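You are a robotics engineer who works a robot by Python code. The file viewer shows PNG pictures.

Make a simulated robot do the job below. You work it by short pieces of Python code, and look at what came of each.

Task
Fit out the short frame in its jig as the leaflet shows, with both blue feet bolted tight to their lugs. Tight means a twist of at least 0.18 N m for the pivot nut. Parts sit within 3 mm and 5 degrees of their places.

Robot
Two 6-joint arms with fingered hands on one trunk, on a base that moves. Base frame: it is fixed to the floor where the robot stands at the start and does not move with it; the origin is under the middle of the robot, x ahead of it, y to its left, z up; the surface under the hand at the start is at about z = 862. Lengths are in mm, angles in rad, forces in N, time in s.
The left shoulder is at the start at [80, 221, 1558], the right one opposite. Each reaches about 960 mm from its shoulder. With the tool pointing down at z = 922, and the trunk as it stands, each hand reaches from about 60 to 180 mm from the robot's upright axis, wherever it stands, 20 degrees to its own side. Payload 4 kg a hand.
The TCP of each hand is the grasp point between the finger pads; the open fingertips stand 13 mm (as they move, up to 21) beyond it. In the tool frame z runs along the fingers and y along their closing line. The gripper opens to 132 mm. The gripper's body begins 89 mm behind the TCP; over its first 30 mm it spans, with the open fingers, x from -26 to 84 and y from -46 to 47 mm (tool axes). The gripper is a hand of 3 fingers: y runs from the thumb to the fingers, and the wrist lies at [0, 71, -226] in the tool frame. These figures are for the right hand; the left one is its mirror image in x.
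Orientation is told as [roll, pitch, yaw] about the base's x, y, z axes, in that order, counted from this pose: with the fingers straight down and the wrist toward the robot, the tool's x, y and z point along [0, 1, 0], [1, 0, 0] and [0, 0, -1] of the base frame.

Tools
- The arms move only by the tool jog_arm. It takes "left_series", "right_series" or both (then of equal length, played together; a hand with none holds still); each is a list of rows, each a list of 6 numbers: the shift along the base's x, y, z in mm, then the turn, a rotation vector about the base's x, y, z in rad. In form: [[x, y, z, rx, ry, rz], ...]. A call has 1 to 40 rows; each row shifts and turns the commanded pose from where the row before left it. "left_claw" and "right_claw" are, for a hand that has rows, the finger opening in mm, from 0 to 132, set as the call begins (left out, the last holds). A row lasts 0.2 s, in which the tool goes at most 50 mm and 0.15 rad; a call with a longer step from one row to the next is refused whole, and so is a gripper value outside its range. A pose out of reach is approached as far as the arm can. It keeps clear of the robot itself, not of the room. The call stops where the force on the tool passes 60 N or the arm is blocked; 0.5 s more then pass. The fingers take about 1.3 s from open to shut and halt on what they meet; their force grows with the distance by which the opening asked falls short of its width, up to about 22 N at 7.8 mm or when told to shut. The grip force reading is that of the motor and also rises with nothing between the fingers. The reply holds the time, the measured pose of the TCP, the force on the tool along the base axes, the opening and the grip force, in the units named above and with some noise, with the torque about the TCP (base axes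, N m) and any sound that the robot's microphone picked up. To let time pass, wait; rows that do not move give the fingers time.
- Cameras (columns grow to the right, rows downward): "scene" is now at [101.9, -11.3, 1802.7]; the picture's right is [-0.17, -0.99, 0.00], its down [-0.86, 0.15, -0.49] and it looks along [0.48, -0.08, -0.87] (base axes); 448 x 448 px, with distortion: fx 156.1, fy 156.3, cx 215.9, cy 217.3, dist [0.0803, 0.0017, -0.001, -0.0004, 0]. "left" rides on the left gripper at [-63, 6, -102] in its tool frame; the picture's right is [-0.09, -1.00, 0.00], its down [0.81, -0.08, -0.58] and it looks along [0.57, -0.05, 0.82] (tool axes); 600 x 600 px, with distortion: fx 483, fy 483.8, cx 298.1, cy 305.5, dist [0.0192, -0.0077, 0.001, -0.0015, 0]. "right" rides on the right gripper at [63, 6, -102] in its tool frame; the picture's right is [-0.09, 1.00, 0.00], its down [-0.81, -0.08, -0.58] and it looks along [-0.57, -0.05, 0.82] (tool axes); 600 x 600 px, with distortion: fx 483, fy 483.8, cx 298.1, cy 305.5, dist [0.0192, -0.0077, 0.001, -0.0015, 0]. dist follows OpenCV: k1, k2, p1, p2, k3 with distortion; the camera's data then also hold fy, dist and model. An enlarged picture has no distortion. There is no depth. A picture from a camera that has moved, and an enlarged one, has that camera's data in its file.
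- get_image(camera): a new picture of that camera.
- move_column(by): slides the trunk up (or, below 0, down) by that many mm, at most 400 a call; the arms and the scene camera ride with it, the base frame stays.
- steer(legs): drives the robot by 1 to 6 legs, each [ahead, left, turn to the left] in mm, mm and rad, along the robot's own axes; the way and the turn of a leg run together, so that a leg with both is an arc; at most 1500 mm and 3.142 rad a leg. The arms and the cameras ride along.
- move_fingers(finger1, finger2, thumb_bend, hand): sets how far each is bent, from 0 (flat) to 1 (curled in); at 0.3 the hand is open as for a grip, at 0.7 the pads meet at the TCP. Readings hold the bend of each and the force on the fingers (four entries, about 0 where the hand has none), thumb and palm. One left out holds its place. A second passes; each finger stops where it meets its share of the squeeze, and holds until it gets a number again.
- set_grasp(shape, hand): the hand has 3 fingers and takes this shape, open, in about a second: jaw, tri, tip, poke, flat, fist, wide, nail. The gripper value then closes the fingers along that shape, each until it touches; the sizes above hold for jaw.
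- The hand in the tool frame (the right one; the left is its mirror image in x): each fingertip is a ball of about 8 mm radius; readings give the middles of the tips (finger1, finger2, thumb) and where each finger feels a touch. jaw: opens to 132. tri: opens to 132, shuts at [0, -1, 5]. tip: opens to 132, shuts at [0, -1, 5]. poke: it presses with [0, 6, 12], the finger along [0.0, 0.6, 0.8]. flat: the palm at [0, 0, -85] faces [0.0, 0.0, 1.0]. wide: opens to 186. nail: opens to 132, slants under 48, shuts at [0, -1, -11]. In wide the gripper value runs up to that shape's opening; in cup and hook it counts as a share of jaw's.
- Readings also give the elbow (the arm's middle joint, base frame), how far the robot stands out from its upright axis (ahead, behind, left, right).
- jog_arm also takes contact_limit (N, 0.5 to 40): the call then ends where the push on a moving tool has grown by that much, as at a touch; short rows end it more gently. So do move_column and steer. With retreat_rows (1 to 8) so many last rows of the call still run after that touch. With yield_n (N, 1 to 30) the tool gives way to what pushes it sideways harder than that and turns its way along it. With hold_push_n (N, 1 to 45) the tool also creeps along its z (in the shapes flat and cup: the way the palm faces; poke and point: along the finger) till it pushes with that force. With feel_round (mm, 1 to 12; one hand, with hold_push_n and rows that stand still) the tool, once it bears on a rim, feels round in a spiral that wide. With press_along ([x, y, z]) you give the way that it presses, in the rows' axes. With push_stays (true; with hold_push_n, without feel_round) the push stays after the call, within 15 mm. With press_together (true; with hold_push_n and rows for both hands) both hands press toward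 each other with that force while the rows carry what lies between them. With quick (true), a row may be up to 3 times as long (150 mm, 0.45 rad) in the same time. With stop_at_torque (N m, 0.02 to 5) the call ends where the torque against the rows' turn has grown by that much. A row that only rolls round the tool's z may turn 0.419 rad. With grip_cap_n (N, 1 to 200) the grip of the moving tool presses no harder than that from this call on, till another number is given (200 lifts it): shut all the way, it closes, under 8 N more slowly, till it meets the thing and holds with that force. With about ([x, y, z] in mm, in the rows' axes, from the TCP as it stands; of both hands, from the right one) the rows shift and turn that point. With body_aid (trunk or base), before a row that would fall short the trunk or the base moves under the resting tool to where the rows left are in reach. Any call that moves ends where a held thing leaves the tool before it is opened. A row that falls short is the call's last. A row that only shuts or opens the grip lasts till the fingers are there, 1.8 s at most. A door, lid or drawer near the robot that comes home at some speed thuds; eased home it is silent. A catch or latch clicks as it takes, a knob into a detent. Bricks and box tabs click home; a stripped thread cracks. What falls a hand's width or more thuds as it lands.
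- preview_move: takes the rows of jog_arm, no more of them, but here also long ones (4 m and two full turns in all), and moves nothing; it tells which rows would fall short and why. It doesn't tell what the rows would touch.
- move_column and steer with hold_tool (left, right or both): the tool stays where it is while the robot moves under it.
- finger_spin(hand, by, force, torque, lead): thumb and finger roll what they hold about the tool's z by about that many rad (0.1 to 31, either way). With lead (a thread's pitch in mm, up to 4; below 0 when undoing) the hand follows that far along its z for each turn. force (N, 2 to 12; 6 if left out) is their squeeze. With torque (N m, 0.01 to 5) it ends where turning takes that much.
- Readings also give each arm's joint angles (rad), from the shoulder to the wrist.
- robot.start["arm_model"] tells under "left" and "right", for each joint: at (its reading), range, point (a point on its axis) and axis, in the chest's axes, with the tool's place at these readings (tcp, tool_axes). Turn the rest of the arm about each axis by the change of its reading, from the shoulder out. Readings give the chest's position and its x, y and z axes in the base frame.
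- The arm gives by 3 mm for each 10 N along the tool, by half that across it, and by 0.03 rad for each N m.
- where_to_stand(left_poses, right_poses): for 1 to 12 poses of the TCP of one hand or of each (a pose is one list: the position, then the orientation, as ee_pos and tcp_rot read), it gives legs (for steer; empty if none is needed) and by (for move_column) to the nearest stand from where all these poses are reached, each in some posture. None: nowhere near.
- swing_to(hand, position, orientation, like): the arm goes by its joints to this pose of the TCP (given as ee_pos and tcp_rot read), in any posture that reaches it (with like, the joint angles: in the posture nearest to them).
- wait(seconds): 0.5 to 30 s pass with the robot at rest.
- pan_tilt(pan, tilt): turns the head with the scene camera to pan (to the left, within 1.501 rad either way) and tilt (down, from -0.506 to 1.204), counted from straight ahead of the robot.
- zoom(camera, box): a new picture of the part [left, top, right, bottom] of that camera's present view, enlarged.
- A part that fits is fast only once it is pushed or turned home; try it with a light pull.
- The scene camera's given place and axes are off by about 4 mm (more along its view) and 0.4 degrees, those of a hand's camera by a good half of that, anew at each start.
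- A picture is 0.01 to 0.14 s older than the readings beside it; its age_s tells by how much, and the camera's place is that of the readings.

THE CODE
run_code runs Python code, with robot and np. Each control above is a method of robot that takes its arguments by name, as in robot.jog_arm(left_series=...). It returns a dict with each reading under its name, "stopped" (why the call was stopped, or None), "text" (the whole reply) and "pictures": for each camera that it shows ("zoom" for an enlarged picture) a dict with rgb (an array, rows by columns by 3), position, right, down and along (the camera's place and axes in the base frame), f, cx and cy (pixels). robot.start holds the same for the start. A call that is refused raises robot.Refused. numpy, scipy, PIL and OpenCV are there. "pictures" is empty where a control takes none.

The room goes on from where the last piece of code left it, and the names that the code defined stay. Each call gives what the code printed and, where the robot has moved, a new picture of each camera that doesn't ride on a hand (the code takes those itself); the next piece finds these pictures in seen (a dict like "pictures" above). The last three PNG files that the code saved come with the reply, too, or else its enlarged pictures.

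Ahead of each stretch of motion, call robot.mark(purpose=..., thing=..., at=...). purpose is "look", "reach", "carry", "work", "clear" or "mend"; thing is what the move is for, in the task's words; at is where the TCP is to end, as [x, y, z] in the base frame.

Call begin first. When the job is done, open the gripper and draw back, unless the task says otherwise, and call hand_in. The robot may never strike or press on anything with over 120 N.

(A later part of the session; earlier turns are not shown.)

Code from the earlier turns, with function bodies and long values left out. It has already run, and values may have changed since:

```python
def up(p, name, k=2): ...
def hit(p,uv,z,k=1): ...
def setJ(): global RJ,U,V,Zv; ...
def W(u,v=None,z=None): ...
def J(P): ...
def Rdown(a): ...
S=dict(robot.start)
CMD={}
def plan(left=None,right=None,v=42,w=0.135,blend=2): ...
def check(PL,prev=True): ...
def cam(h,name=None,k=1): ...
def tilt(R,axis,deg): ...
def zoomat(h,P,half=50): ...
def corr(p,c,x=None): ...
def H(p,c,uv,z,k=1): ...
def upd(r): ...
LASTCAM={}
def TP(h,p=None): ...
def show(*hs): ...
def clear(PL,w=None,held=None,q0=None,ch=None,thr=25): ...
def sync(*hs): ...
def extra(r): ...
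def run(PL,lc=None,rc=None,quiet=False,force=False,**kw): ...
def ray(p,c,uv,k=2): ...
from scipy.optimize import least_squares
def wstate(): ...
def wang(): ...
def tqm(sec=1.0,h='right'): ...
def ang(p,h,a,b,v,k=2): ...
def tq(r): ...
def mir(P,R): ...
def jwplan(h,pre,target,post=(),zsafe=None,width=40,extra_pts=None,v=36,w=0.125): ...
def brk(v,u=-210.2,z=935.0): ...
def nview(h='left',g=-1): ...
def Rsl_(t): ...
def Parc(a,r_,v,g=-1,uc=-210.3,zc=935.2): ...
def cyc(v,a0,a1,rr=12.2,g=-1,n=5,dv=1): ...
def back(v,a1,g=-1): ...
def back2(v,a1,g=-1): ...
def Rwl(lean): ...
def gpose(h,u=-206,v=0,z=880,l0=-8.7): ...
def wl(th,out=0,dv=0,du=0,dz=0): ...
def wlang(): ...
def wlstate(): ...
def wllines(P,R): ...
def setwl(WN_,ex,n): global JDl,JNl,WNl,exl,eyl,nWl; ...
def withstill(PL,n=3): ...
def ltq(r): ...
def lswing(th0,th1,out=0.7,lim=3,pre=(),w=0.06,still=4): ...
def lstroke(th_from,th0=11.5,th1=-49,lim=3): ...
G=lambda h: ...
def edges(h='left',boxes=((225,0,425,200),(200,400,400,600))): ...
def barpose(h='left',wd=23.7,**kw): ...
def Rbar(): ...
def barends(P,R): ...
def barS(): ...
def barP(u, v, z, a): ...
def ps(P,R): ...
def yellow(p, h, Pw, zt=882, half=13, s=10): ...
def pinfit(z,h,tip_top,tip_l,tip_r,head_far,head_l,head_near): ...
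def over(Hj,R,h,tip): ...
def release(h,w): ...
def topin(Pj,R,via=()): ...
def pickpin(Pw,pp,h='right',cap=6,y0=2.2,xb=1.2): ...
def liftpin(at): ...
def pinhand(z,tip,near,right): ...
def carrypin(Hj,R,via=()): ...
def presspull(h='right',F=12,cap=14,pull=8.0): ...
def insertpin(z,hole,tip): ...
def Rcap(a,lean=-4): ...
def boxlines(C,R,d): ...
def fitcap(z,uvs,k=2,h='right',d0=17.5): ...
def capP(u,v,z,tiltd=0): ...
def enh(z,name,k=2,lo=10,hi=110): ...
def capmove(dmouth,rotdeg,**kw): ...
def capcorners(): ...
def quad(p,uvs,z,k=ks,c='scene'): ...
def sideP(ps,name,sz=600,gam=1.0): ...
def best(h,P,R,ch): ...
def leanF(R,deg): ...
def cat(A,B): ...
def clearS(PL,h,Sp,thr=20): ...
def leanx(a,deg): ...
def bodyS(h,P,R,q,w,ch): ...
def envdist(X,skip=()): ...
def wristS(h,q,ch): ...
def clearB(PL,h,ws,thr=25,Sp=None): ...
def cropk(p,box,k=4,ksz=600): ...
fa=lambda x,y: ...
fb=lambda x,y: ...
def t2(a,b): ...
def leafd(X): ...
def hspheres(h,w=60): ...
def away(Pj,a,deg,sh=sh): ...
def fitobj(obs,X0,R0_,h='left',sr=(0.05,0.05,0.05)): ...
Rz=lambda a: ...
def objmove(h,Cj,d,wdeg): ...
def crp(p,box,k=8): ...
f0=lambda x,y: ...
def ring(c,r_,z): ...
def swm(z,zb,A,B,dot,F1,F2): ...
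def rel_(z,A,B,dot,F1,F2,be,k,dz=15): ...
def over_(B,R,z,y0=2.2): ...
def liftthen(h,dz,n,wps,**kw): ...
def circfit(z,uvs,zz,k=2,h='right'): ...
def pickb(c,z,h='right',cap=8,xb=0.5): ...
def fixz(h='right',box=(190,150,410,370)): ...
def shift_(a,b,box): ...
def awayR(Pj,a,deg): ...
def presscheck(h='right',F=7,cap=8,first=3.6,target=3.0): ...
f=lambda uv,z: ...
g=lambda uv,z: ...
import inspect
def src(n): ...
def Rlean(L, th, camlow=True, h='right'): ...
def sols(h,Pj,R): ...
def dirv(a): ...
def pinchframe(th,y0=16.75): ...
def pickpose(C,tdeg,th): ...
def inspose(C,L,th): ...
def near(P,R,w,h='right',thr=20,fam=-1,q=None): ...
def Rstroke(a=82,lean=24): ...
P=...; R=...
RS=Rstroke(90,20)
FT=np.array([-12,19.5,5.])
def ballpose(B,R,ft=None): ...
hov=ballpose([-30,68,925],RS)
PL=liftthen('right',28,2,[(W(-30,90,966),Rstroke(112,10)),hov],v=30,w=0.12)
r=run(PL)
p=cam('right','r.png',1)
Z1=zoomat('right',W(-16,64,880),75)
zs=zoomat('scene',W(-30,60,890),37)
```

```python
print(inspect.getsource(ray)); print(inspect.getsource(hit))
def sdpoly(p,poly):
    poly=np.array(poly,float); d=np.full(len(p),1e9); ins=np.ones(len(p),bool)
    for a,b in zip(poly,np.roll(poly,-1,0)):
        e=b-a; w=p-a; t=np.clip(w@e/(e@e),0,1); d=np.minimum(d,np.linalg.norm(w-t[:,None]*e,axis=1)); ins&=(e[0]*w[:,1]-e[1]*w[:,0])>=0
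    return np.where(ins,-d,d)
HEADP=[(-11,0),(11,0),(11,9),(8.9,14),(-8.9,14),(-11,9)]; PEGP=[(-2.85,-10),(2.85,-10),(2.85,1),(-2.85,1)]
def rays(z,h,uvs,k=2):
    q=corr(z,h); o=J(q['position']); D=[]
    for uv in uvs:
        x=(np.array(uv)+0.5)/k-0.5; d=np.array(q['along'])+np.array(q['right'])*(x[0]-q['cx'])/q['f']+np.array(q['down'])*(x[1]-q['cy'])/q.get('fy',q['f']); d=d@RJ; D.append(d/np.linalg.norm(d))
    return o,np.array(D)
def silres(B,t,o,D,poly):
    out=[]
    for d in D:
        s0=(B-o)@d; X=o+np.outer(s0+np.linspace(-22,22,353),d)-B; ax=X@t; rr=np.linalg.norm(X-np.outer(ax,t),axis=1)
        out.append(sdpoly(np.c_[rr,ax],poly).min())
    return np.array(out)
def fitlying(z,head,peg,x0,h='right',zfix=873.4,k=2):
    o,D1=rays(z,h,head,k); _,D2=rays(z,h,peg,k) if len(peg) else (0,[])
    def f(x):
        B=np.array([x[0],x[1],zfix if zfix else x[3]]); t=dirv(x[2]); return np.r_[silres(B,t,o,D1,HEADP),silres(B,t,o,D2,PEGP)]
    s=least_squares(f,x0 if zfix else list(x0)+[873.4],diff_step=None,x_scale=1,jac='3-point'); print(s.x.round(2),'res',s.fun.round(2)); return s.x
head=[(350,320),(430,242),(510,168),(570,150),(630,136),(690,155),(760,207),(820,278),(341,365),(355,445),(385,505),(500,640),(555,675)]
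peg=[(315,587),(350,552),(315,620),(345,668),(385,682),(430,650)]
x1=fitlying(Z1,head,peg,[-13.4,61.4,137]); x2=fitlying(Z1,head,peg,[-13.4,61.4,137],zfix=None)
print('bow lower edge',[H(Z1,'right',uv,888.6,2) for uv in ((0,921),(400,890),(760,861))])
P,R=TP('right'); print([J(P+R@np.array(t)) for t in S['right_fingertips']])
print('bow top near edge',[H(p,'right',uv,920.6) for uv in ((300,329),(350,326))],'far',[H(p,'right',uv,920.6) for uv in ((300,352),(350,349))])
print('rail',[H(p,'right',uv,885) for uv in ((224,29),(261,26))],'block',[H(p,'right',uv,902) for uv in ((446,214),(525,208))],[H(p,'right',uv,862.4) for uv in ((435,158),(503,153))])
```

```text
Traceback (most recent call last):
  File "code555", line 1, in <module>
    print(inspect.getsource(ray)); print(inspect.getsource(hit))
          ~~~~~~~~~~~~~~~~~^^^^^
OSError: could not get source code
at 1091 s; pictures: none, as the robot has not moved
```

```python
def sdpoly(p,poly):
    poly=np.array(poly,float); d=np.full(len(p),1e9); ins=np.ones(len(p),bool)
    for a,b in zip(poly,np.roll(poly,-1,0)):
        e=b-a; w=p-a; t=np.clip(w@e/(e@e),0,1); d=np.minimum(d,np.linalg.norm(w-t[:,None]*e,axis=1)); ins&=(e[0]*w[:,1]-e[1]*w[:,0])>=0
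    return np.where(ins,-d,d)
HEADP=[(-11,0),(11,0),(11,9),(8.9,14),(-8.9,14),(-11,9)]; PEGP=[(-2.85,-10),(2.85,-10),(2.85,1),(-2.85,1)]
def raysJ(z,h,uvs,k=2):
    q=corr(z,h); o=J(q['position']); D=[]
    for uv in uvs:
        x=(np.array(uv)+0.5)/k-0.5; d=np.array(q['along'])+np.array(q['right'])*(x[0]-q['cx'])/q['f']+np.array(q['down'])*(x[1]-q['cy'])/q.get('fy',q['f']); d=d@RJ; D.append(d/np.linalg.norm(d))
    return o,np.array(D)
def silres(B,t,o,D,poly):
    out=[]
    for d in D:
        s0=(B-o)@d; X=o+np.outer(s0+np.linspace(-22,22,881),d)-B; ax=X@t; rr=np.linalg.norm(X-np.outer(ax,t),axis=1)
        out.append(sdpoly(np.c_[rr,ax],poly).min())
    return np.array(out)
def fitlying(z,head,peg,x0,h='right',zfix=873.4,k=2):
    o,D1=raysJ(z,h,head,k); _,D2=raysJ(z,h,peg,k) if len(peg) else (0,[])
    def f(x):
        B=np.array([x[0],x[1],zfix if zfix else x[3]]); t=dirv(x[2]); return np.r_[silres(B,t,o,D1,HEADP),silres(B,t,o,D2,PEGP)]
    x0=np.array(x0 if zfix else list(x0)+[873.4],float)
    def jac(x): return np.array([(f(x+0.1*e)-f(x-0.1*e))/0.2 for e in np.eye(len(x))]).T
    s=least_squares(f,x0,jac=jac); print(s.x.round(2),'res',s.fun.round(2)); return s.x
head=[(350,320),(430,242),(510,168),(570,150),(630,136),(690,155),(760,207),(820,278),(341,365),(355,445),(385,505),(500,640),(555,675)]
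peg=[(315,587),(350,552),(315,620),(345,668),(385,682),(430,650)]
x1=fitlying(Z1,head,peg,[-13.4,61.4,137]); x2=fitlying(Z1,head,peg,[-13.4,61.4,137],zfix=None)
print('bow lower edge',[H(Z1,'right',uv,888.6,2) for uv in ((0,921),(400,890),(760,861))])
P,R=TP('right'); print([J(P+R@np.array(t)) for t in S['right_fingertips']])
print('bow top near edge',[H(p,'right',uv,920.6) for uv in ((300,329),(350,326))],'far',[H(p,'right',uv,920.6) for uv in ((300,352),(350,349))])
print('rail',[H(p,'right',uv,885) for uv in ((224,29),(261,26))],'block',[H(p,'right',uv,902) for uv in ((446,214),(525,208))],[H(p,'right',uv,862.4) for uv in ((435,158),(503,153))])
```

```text
[-14.92  60.46 133.12] res [-0.15 -0.    0.23  0.23  0.12 -0.15 -0.1  -0.07 -0.18 -0.11 -0.16 -0.33 -0.45 -0.04 -0.08  0.24  0.46  0.26  0.12]
[-15.69  60.44 132.98 874.26] res [-0.17 -0.02  0.2   0.2   0.09 -0.22 -0.18 -0.16 -0.18 -0.11 -0.16 -0.35 -0.49 -0.06 -0.06  0.19  0.38  0.18  0.07]
bow lower edge [array([ -6.91,  36.39, 888.6 ]), array([ -6.84,  54.09, 888.6 ]), array([ -6.85,  69.85, 888.6 ])]
[array([-53.65,  67.25, 917.48]), array([-31.49,  67.01, 924.73]), array([-42.46,  26.08, 922.12])]
bow top near edge [array([-11.54,  45.29, 920.6 ]), array([-11.18,  60.59, 920.6 ])] far [array([  2.51,  44.13, 920.6 ]), array([  2.84,  60.62, 920.6 ])]
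rail [array([-83.93,  35.23, 885.  ]), array([-83.76,  43.65, 885.  ])] block [array([-36.7 ,  89.22, 902.  ]), array([-36.43, 110.99, 902.  ])] [array([-24.23,  95.57, 862.4 ]), array([-23.7 , 118.93, 862.4 ])]
at 1091 s; pictures: none, as the robot has not moved
```

```python
def ball(i=1,h='right'):
    P,R=TP(h); return J(P+R@np.array(S[h+'_fingertips'][i]))
tg=ballpose([-18.0,66.3,896],RS)
PL=plan(right=[ballpose([-22,66.8,906],RS),tg],v=9,blend=1.5); clearB(PL,'right',24,thr=10)
robot.mark(purpose='mend',thing='fallen bumper',at=list(tg[0]))
r=run(PL,contact_limit=3); show('right'); extra(r)
p=cam('right'); LASTCAM['right']=p; print(ball(),S['right_fingertips'])
Z2=zoomat('right',W(-17,64,882),75); enh(Z2,'z1.png',2,10,140); up(p,'r.png',1)
```

```text
right near: {'bow': (0, 6), 'bluegrip': (9, 5), 'switch': (5, 6), 'blkL': (7, 6)}
right J [-31.41  47.48 896.18] err [-0.43  0.68 -0.41] rot err [-0.24  0.04  0.06] F [-0.43 -0.13  0.7 ] T [ 0.01 -0.    0.01] w 23.7 g 0.2 [0.1, 0.1, 0.1, 0.0, 0.1, 0.0] q [-0.71  0.2   1.22 -0.73 -1.68 -0.72]
 t 1093.3 stopped: None
right J [-31.41  47.48 896.18] err [-0.32  0.6  -0.04] rot err [-0.13  0.03  0.02] F [-0.43 -0.13  0.7 ] T [ 0.01 -0.    0.01] w 23.7 g 0.2 [0.1, 0.1, 0.1, 0.0, 0.1, 0.0] q [-0.71  0.2   1.22 -0.73 -1.68 -0.72]
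 t 1093.3 stopped: None
[-18.96  67.41 894.6 ] [[12.0, 20.2, 5.1], [-11.3, 19.9, 5.7], [0.0, -21.0, 4.5]]
at 1093 s; pictures: scene, z1.png, r.png
```

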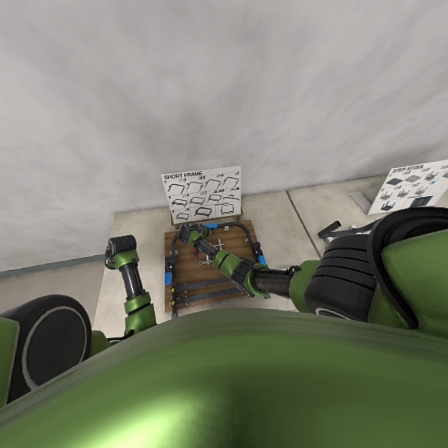

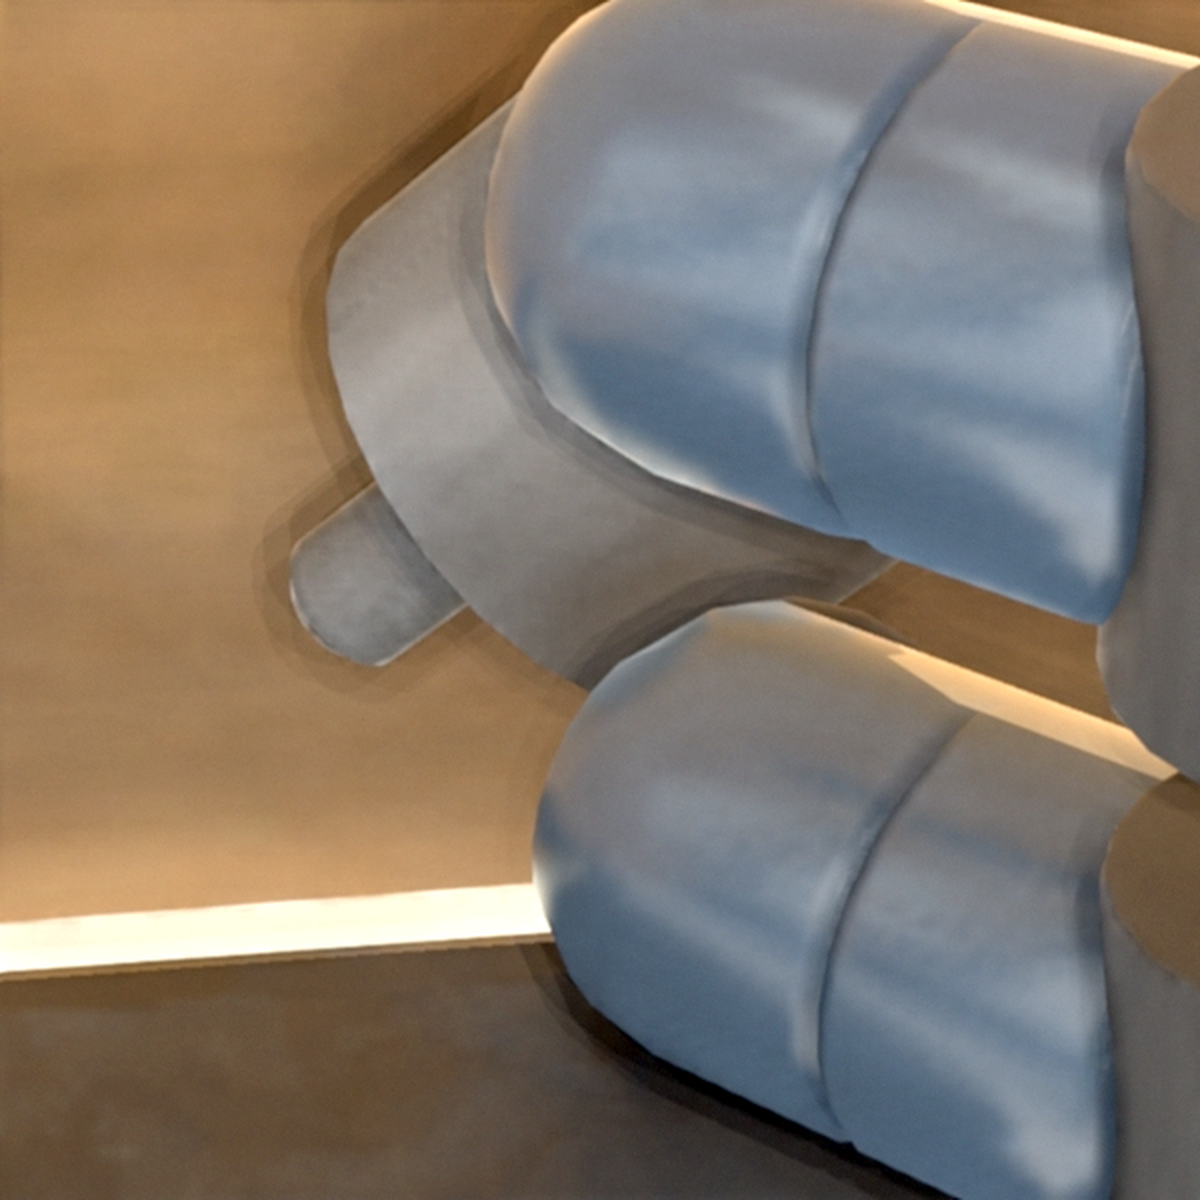

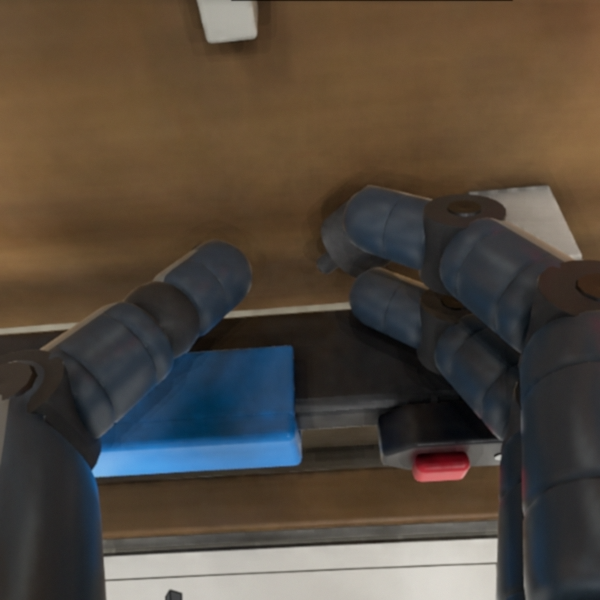

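```python
head=[(337,250),(420,175),(505,102),(327,310),(342,400),(372,470),(430,562),(500,630),(575,682),(860,585),(885,565)]
peg=[(298,545),(340,507),(290,590),(320,643),(378,666),(430,632)]
x1=fitlying(Z2,head,peg,[-15,60.5,133]); x2=fitlying(Z2,head,peg,[-15,60.5,133],zfix=None)
# fingertip sphere from outline
def fitball(z,uvs,X0,r=8,h='right',k=2):
    o,D=raysJ(z,h,uvs,k); s0=np.linalg.norm(X0-o)
    f=lambda x:np.r_[np.linalg.norm(np.cross(x[:3]-o,D),axis=1)-x[3],(np.linalg.norm(x[:3]-o)-s0)]
    s=least_squares(f,np.r_[X0,r]); print('ball',s.x.round(2),np.abs(s.fun).max().round(2)); return s.x
fitball(Z2,[(712,608),(618,662),(580,712),(540,795),(533,865),(552,935),(590,1002),(655,1055)],ball())
fitball(Z2,[(600,2),(520,90),(490,175),(492,280),(540,390),(650,470)],ball(0)); print(ball(0))
def relb(B,x):
    d=np.array(B[:3])-np.array([x[0],x[1],873.4]); return round(d@dirv(x[2]),2),round(d@dirv(x[2]+90),2),round(d[2],2)
print(relb(ball(),x1),relb(ball(0),x1))
print('bow lower edge',[H(Z2,'right',uv,888.6,2) for uv in ((0,975),(540,936))],'board edge',[H(Z2,'right',uv,862.4,2) for uv in ((0,923),(520,884))])
```

```text
[-14.03  62.06 134.01] res [-0.14 -0.12  0.02 -0.23 -0.22 -0.24 -0.23 -0.37 -0.39 -0.41 -0.42 -0.06 -0.01  0.39  0.55  0.38  0.26]
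[-12.6   62.06 133.76 872.24] res [-0.06  0.03  0.19 -0.2  -0.23 -0.25 -0.25 -0.4  -0.41 -0.31 -0.24 -0.06  0.    0.38  0.55  0.42  0.32]
ball [-18.71  68.43 895.15   8.16] 0.14
ball [-40.43  67.3  887.79   7.87] 0.04
[-41.07  67.65 887.21]
(np.float64(7.27), np.float64(-0.17), np.float64(21.2)) (np.float64(22.81), np.float64(15.56), np.float64(13.81))
bow lower edge [array([ -4.74,  40.82, 888.6 ]), array([ -4.74,  61.01, 888.6 ])] board edge [array([ 29.52,  37.17, 862.4 ]), array([ 29.44,  62.43, 862.4 ])]
at 1093 s; pictures: none, as the robot has not moved
```

```python
d=RJ@np.array([1.3,-1.9,-1.2])
r=upd(robot.jog_arm(right_series=[list(d)+[0,0,0]]+[[0]*6]*6,hold_push_n=1.8,press_along=[0,0,-1])); sync('right'); show('right'); extra(r)
print(ball(),S['right_fingertips'],S['right_touch'],r.get('right_mean force'))
Z3=zoomat('right',W(-17,64,882),75); enh(Z3,'z1.png',2,10,140)
```

```text
right J [-30.25  45.03 895.05] err [0.13 0.12 0.13] rot err [-0.03 -0.07 -0.02] F [0.43 0.74 3.  ] T [ 0.02 -0.02 -0.01] w 23.5 g 0.1 [0.0, 2.5, 0.1, 0.1, 0.0, 0.0] q [-0.7   0.2   1.22 -0.73 -1.67 -0.72]
 t 1097.1 stopped: None
   > left_mean force: [0.19, -0.09, -0.18]
   > right_mean force: [-0.65, 0.34, 2.29]
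[-17.69  64.93 893.56] [[12.0, 20.2, 5.1], [-11.3, 19.9, 5.7], [0.0, -21.0, 4.5]] [None, [-7.1, 19.7, 14.3], None] [-0.65, 0.34, 2.29]
at 1097 s; pictures: scene, z1.png
```

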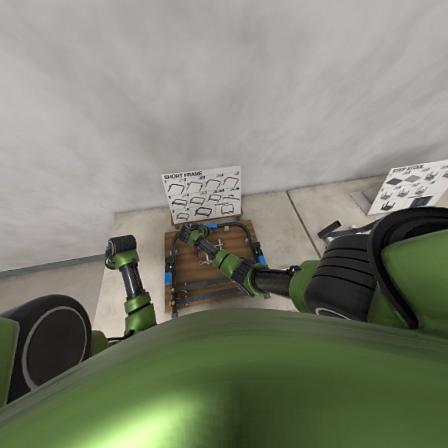

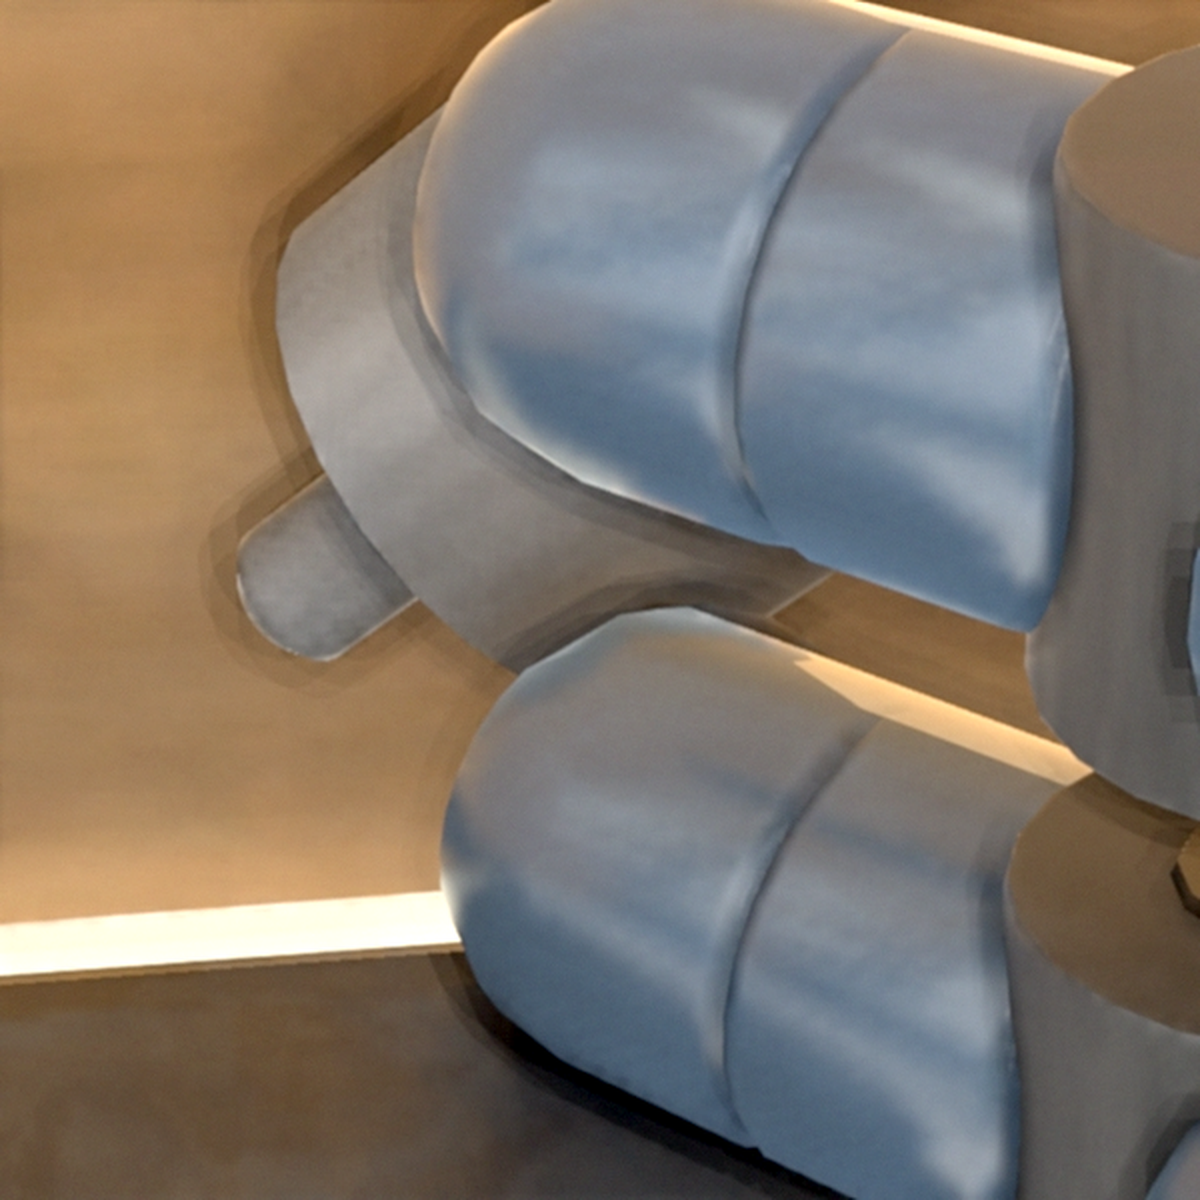

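```python
def rollrows(ph0,ph1,tdeg,n,Rr=20.):
    ph=np.radians(np.linspace(ph0,ph1,n+1)); s=Rr*(ph+np.sin(ph)); z=Rr*np.cos(ph); e=dirv(tdeg+90)
    return [list(RJ@(e*ds+Zv*dz))+[0,0,0] for ds,dz in zip(np.diff(s),np.diff(z))]
rows=rollrows(0,23,134,8); print(np.sum(rows,0))
robot.mark(purpose='mend',thing='fallen bumper',at=list(CMD['right'][0]+np.sum(rows,0)[:3]))
r=upd(robot.jog_arm(right_series=rows,hold_push_n=1.6,press_along=[0,0,-1])); sync('right'); show('right'); extra(r)
print(ball(),S['right_fingertips'],S['right_touch'])
Z3=zoomat('right',W(-24,56,882),75); enh(Z3,'z1.png',2,10,140)
```

```text
[ -9.31 -12.82  -1.59   0.     0.     0.  ]
right J [-41.74  34.21 891.19] err [-0.47  0.04  0.1 ] rot err [-0.05  0.1   0.02] F [ 0.53  0.11 -1.5 ] T [-0.03  0.01 -0.03] w 23.9 g 0.1 [0.0, 0.0, 0.1, 0.1, 0.1, 0.0] q [-0.7   0.15  1.26 -0.73 -1.67 -0.72]
 t 1099.1 stopped: None
[-29.2   54.12 889.6 ] [[12.0, 20.2, 5.1], [-11.3, 19.9, 5.7], [0.0, -21.0, 4.5]] [None, [-7.1, 19.7, 14.3], None]
at 1099 s; pictures: scene, z1.png
```

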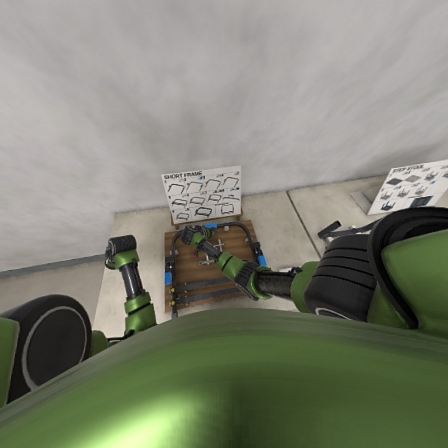

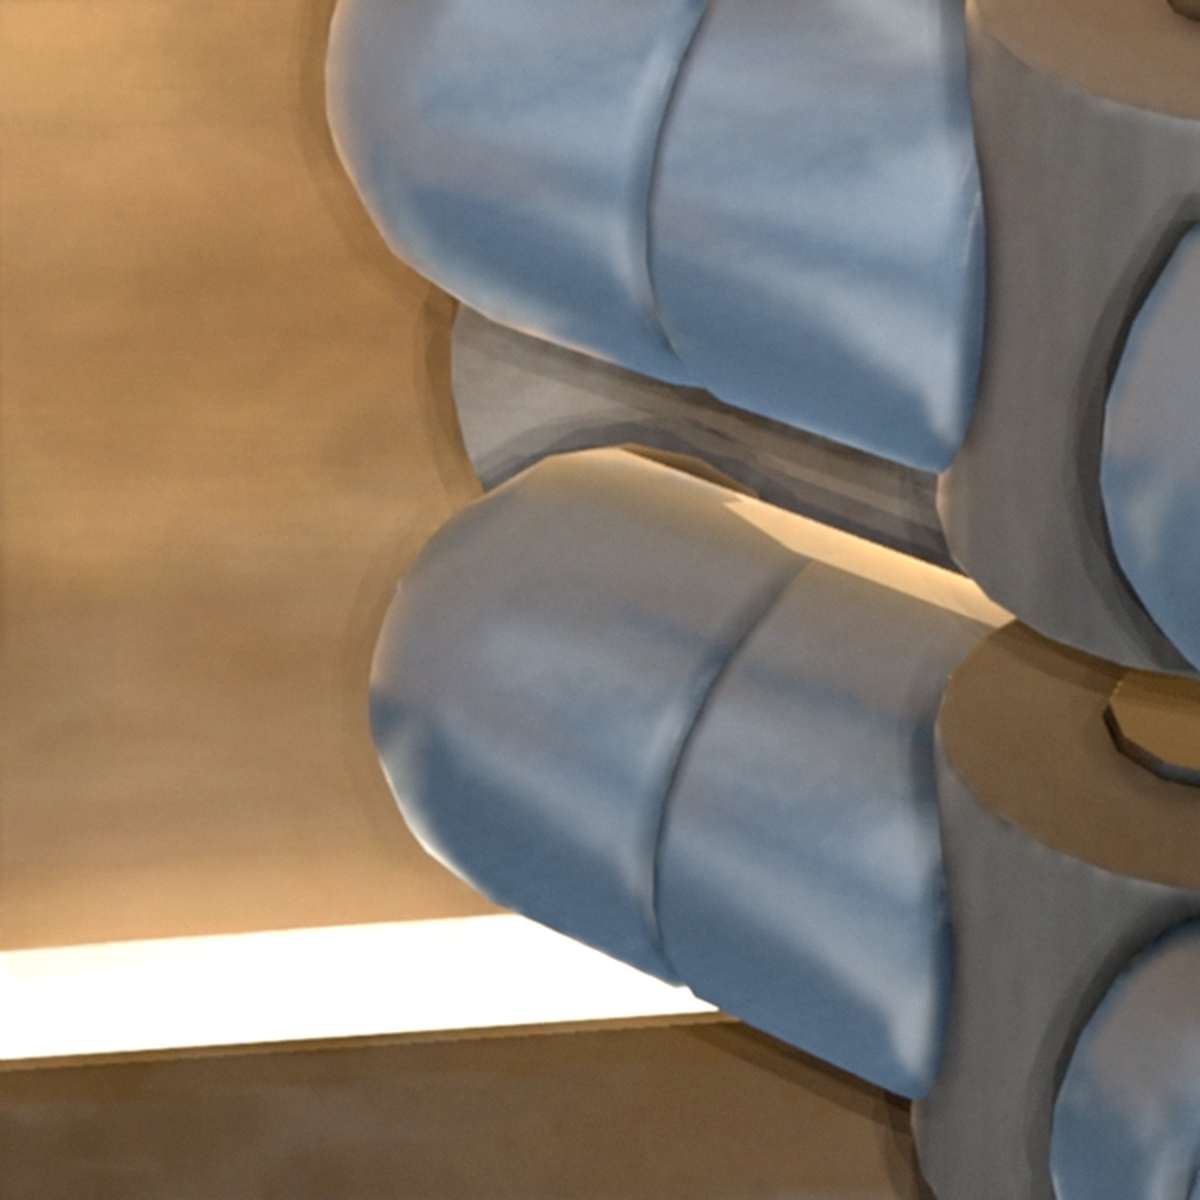

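```python
p=cam('right','r.png',2)
head=[(459,305),(452,360),(462,430),(481,487)]
o,D1=raysJ(Z3,'right',head)
for s in np.arange(-6,12,2.):
    B=np.array([-14.03,62.06,873.4])+s*dirv(224); print(s,silres(B,dirv(134),o,D1,HEADP).round(2), np.linalg.norm(np.cross(ball()-B,dirv(134))).round(1))
zs=zoomat('scene',W(-30,60,890),37); up(zs,'zs.png',2)
```

```text
-6.0 [8.49 7.86 6.87 6.05] 27.7
-4.0 [6.89 6.31 5.44 4.76] 26.1
-2.0 [5.29 4.77 4.06 3.52] 24.5
0.0 [3.69 3.25 2.72 2.35] 23.1
2.0 [2.09 1.77 1.46 1.25] 21.7
4.0 [0.5  0.36 0.28 0.24] 20.4
6.0 [-0.77 -0.69 -0.57 -0.51] 19.3
8.0 [-1.83 -1.57 -1.31 -1.13] 18.3
10.0 [-2.8  -2.38 -1.98 -1.71] 17.4
at 1099 s; pictures: r.png, zs.png
```

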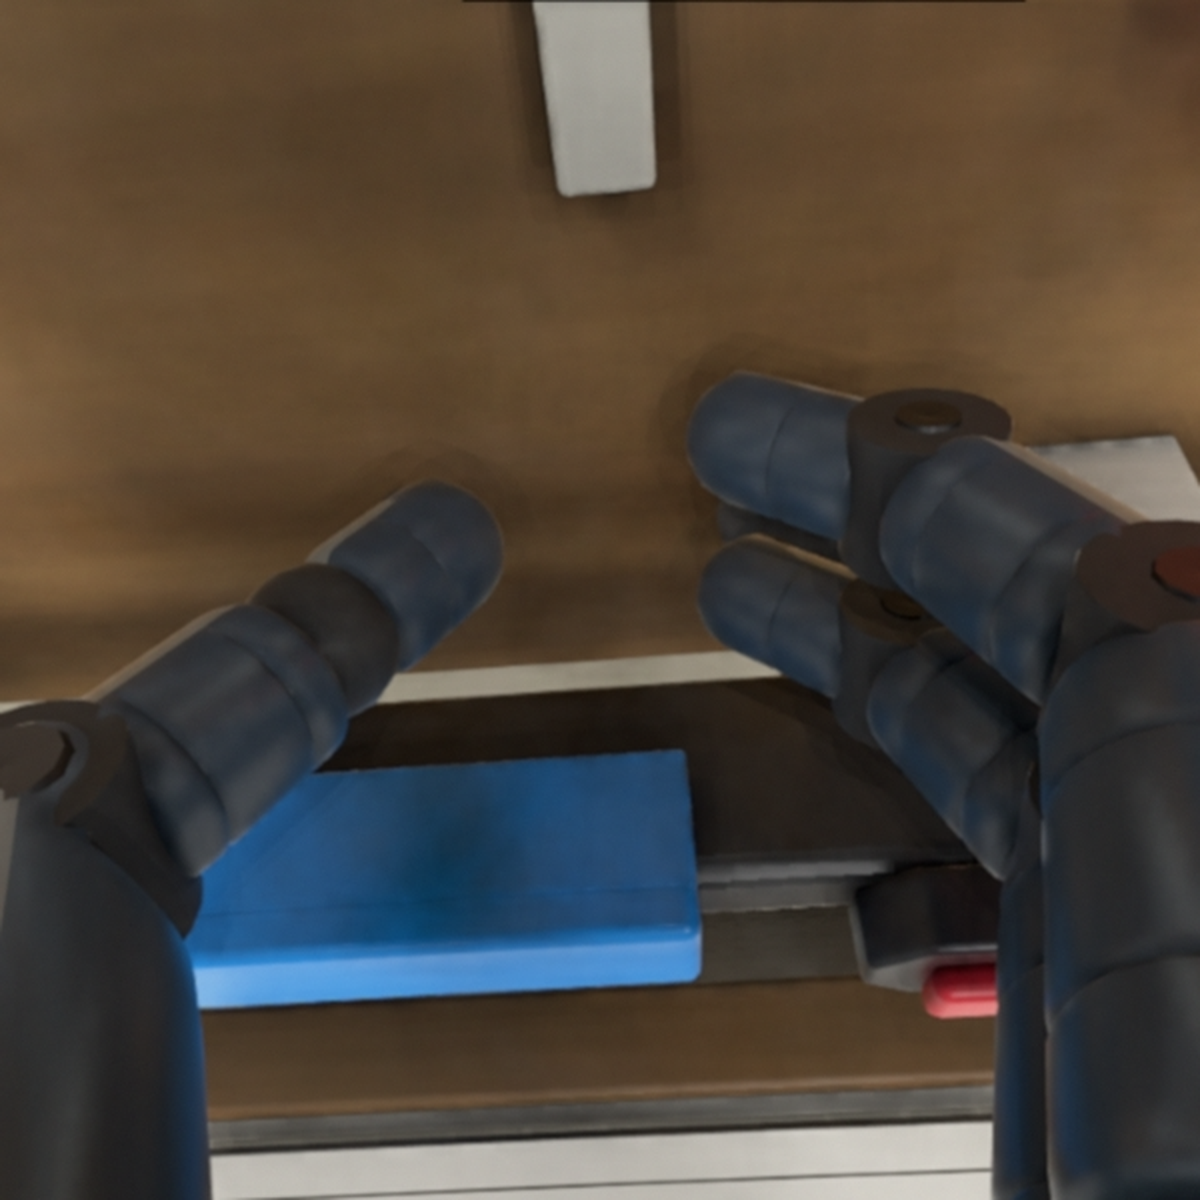

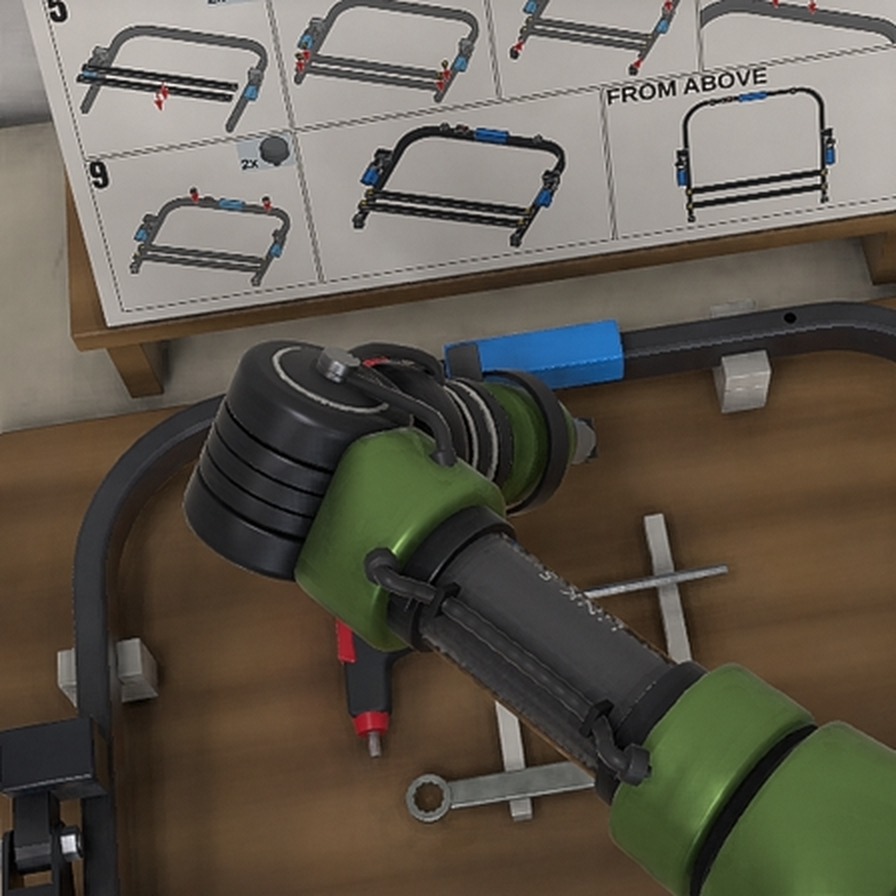

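```python
FT=np.array(S['right_fingertips'][1]); RS2=Rstroke(82,20)
b0=ball()
wps=[ballpose(b0+[0,0,6.3],RS),ballpose([-17.3,69.3,896],RS2),ballpose([-16.7,69.8,893.6],RS2)]
PL=plan(right=wps,v=5,w=0.04,blend=1); clearB(PL,'right',24,thr=8); print(len(PL['right'][0]))
robot.mark(purpose='mend',thing='fallen bumper',at=list(wps[-1][0]))
r=run(PL,contact_limit=3,quiet=True); LASTCAM['right']=cam('right'); show('right'); extra(r)
print(ball(),S['right_touch'])
Z3=zoomat('right',W(-22,60,882),75); enh(Z3,'z1.png',2,10,140)
```

```text
right near: {'bow': (-1, 7), 'switch': (1, 7), 'blkL': (3, 7)}
7
right J [-31.91  50.38 894.96] err [ 0.01 -1.46 -0.13] rot err [0.09 0.08 0.09] F [-2.15 -0.13  1.7 ] T [-0.02 -0.04  0.02] w 23.5 g 0.0 [0.0, 1.6, 0.0, 0.1, 0.0, 0.0] q [-0.72  0.24  1.15 -0.68 -1.75 -0.59]
 t 1101.5 stopped: None
[-16.72  68.36 893.48] [None, [-17.8, 20.6, 7.9], None]
at 1101 s; pictures: scene, z1.png
```

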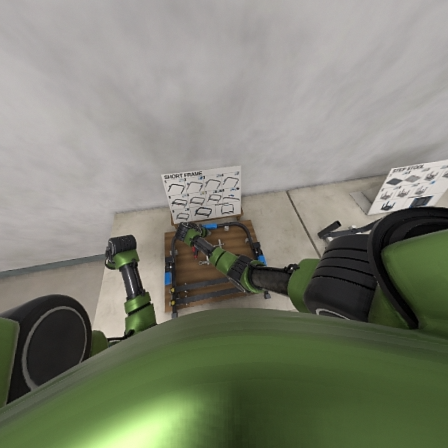

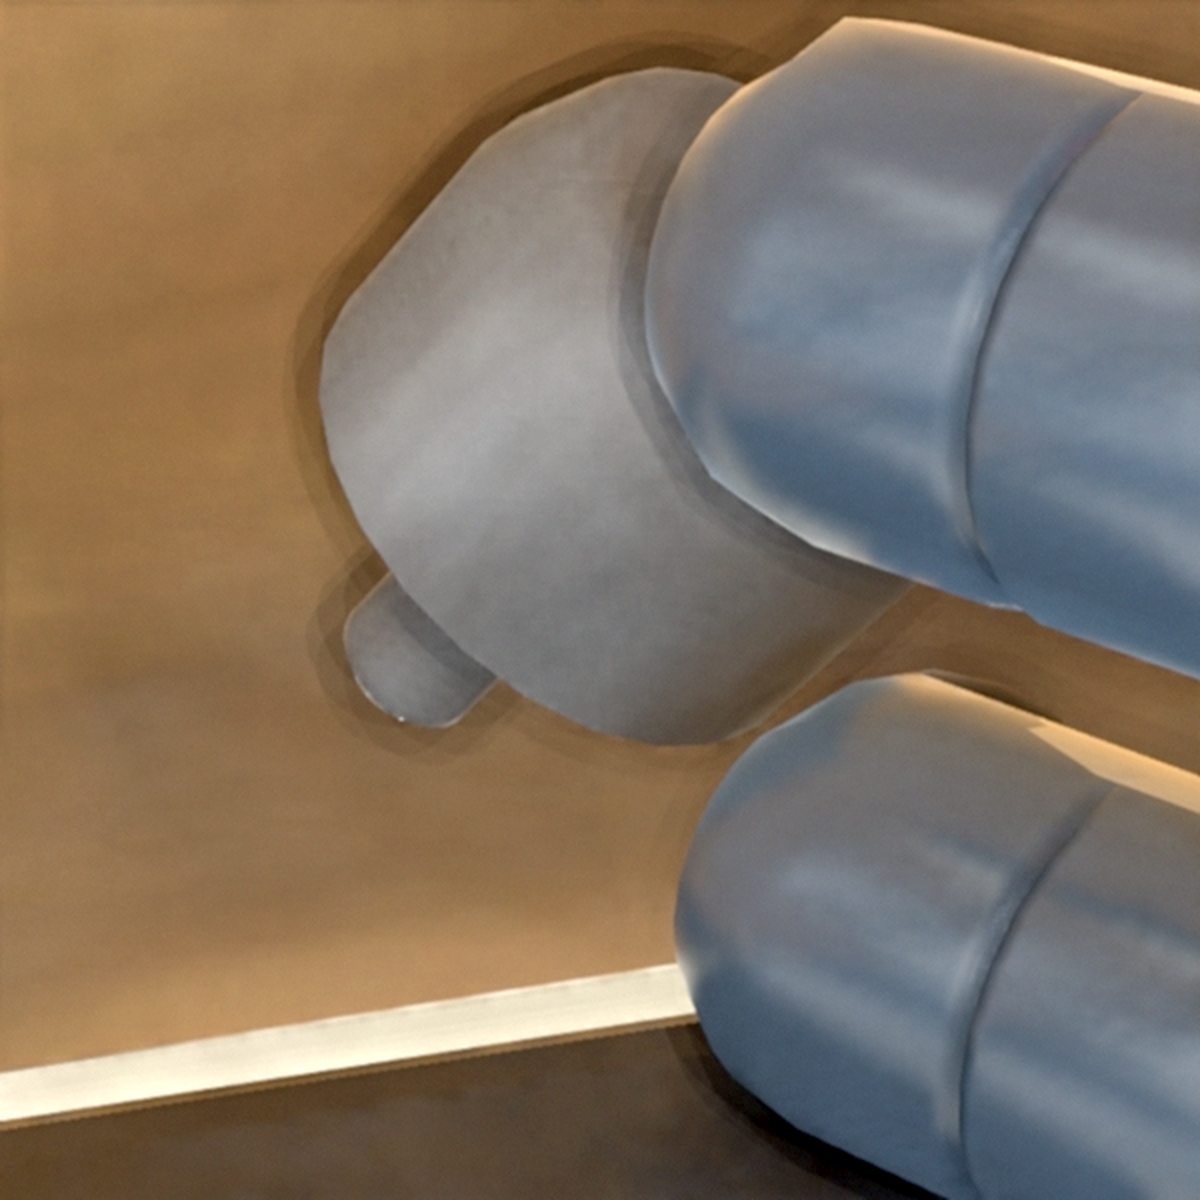

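```python
head=[(337,322),(410,232),(480,147),(560,97),(660,67),(725,77),(320,385),(335,465),(375,550),(450,637),(540,710),(660,745),(745,733),(820,670),(905,593)]
peg=[(352,612),(375,587),(345,645),(375,703),(430,727),(480,695)]
x1=fitlying(Z3,head,peg,[-17,59,134]); x2=fitlying(Z3,head,peg,[-17,59,134],zfix=None)
bb=fitball(Z3,[(860,680),(760,737),(715,795),(680,880),(677,950),(700,1022),(740,1085),(800,1135)],ball())
print(relb(bb,x1),relb(ball(),x1),relb(ball(0),x1))
```

```text
[-16.71  58.2  134.02] res [-0.28 -0.19 -0.02  0.12 -0.09 -0.24 -0.19 -0.21 -0.17 -0.24 -0.17 -0.36 -0.29 -0.31 -0.41 -0.05 -0.07  0.15  0.4   0.32  0.11]
[-15.39  57.99 134.17 872.21] res [-0.23 -0.12  0.05  0.26  0.06 -0.05 -0.18 -0.2  -0.17 -0.23 -0.15 -0.28 -0.14 -0.12 -0.22 -0.02 -0.07  0.21  0.48  0.41  0.18]
ball [-16.36  68.85 894.     8.27] 0.08
(np.float64(7.41), np.float64(-7.65), np.float64(20.6)) (np.float64(7.32), np.float64(-7.05), np.float64(20.08)) (np.float64(24.92), np.float64(6.34), np.float64(12.71))
at 1101 s; pictures: none, as the robot has not moved
```

```python
def relrows(pts,tdeg):
    A=np.array([[0,0,0]]+pts,float); D=np.diff(A,axis=0); return [list(RJ@(d[0]*dirv(tdeg+90)+d[1]*dirv(tdeg)+d[2]*Zv))+[0,0,0] for d in D]
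sync('right')
rows=relrows([(0.9,-0.5,-1.5),(1.2,-1.0,-3),(1.4,-1.2,-4.5),(1.6,-1.3,-6),(1.9,-1.4,-7.7),(2.5,-1.4,-9.4),(3.5,-1.4,-11),(5,-1.4,-12.2),(7,-1.4,-12.6),(9,-1.4,-12.6)],134)
robot.mark(purpose='mend',thing='fallen bumper',at=list(CMD['right'][0]+np.sum(rows,0)[:3]))
r=upd(robot.jog_arm(right_series=rows,contact_limit=4)); sync('right'); show('right'); extra(r)
print(ball(),S['right_touch'])
Z3=zoomat('right',W(-32,50,880),75); enh(Z3,'z1.png',2,10,140); p=cam('right','r.png',1)
```

```text
right J [-32.17  49.22 893.75] err [-0.09 -0.46 -0.07] rot err [-0.01  0.01  0.02] F [-2.25  0.5   1.5 ] T [-0.02 -0.04  0.09] w 24.0 g 0.0 [0.1, 3.8, 0.0, 0.0, 0.0, 0.1] q [-0.71  0.24  1.15 -0.68 -1.75 -0.59]
 t 1102.9 stopped: stopped in row 5 (right hand): the force on the tool changed by as much as was asked; the commanded pose now lies on the row's line, as far along as the tool got
   > stopped in row 5 (right hand): the force on the tool changed by as much as was asked; the commanded pose now lies on the row's line, as far along as the tool got
[-17.01  67.23 892.35] [None, [-15.3, 20.6, 9.0], None]
at 1103 s; pictures: scene, z1.png, r.png
```

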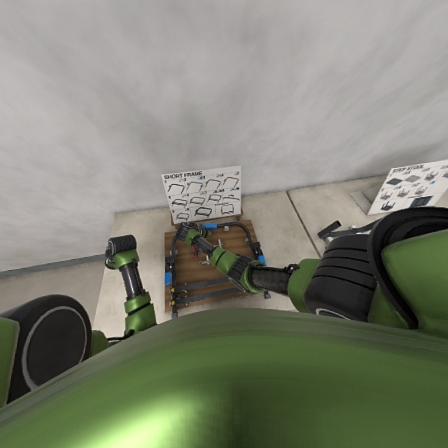

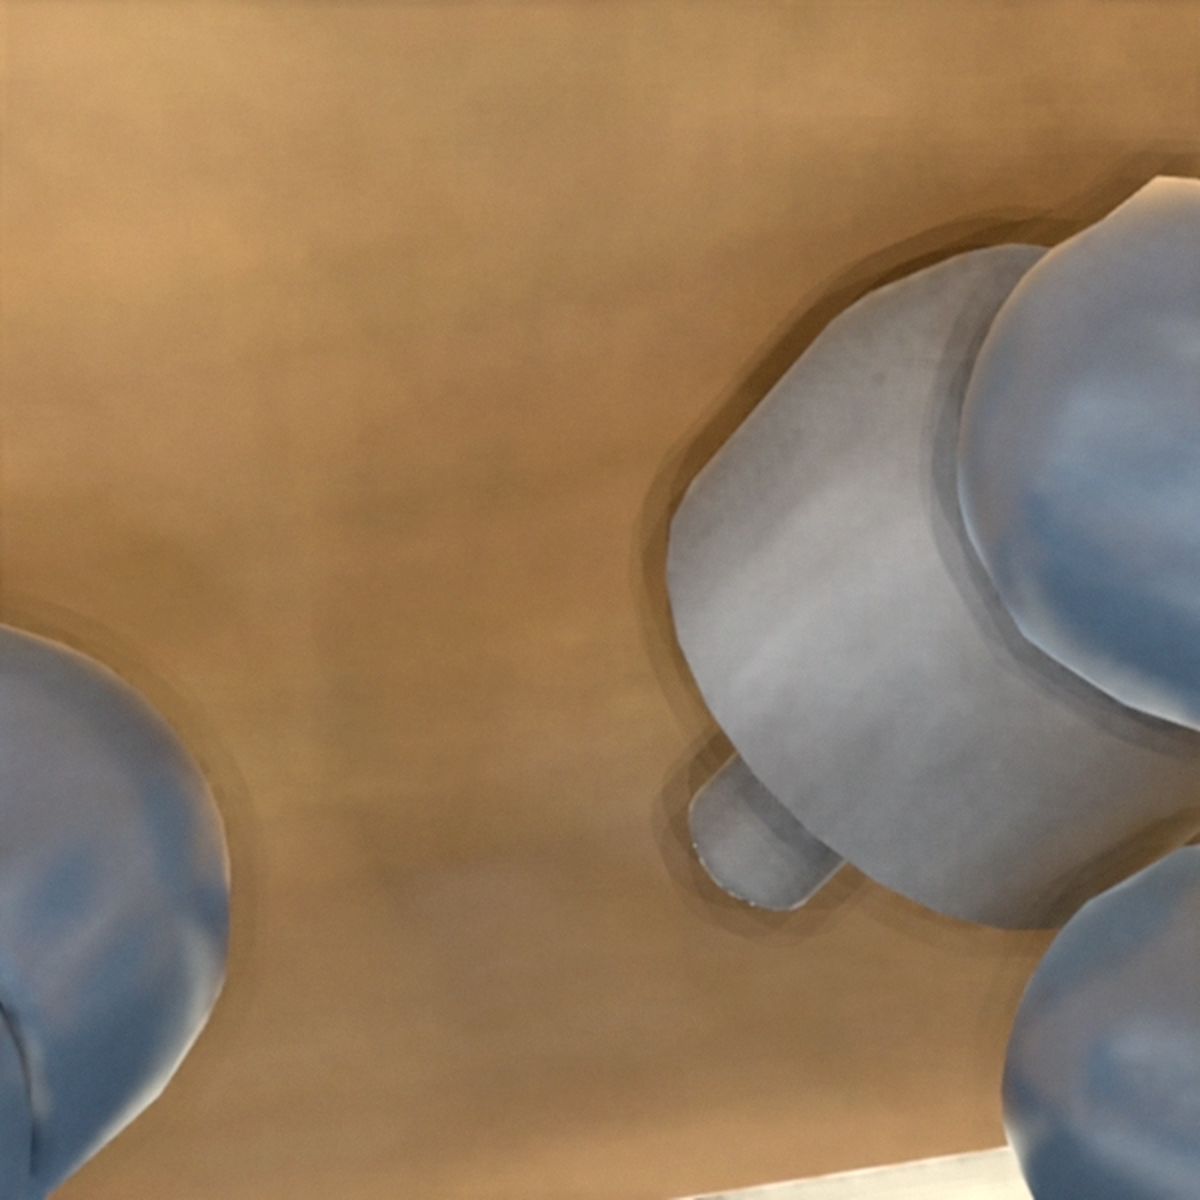

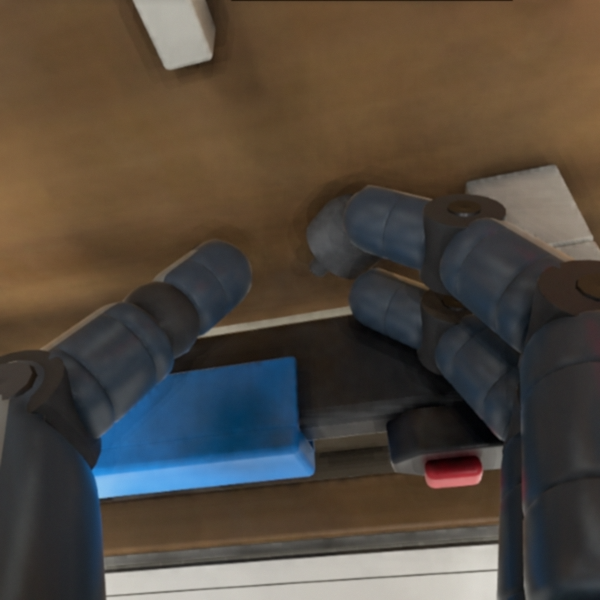

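```python
rows=rollrows(-19,12,134,11)
for x in rows:
    if x[2]>0: x[2]*=0.5
print(np.sum(rows,0))
robot.mark(purpose='mend',thing='fallen bumper',at=list(CMD['right'][0]+np.sum(rows,0)[:3]))
r=upd(robot.jog_arm(right_series=rows,hold_push_n=2.2,press_along=[0,0,-1])); sync('right'); show('right'); extra(r)
print(ball(),S['right_touch'])
Z3=zoomat('right',W(-30,50,880),75); enh(Z3,'z1.png',2,10,140)
```

```text
[-12.63 -17.39   0.11   0.     0.     0.  ]
right J [-47.75  33.51 892.17] err [-1.    0.43 -0.22] rot err [ 0.02  0.13 -0.02] F [ 0.1  -0.02  0.5 ] T [ 0.01 -0.03  0.01] w 24.0 g 0.0 [0.0, 0.7, 0.1, 0.1, 0.0, 0.0] q [-0.71  0.18  1.24 -0.68 -1.76 -0.61]
 t 1105.7 stopped: None
[-32.53  51.47 890.69] [None, [-6.2, 19.3, 13.7], None]
at 1106 s; pictures: scene, z1.png
```

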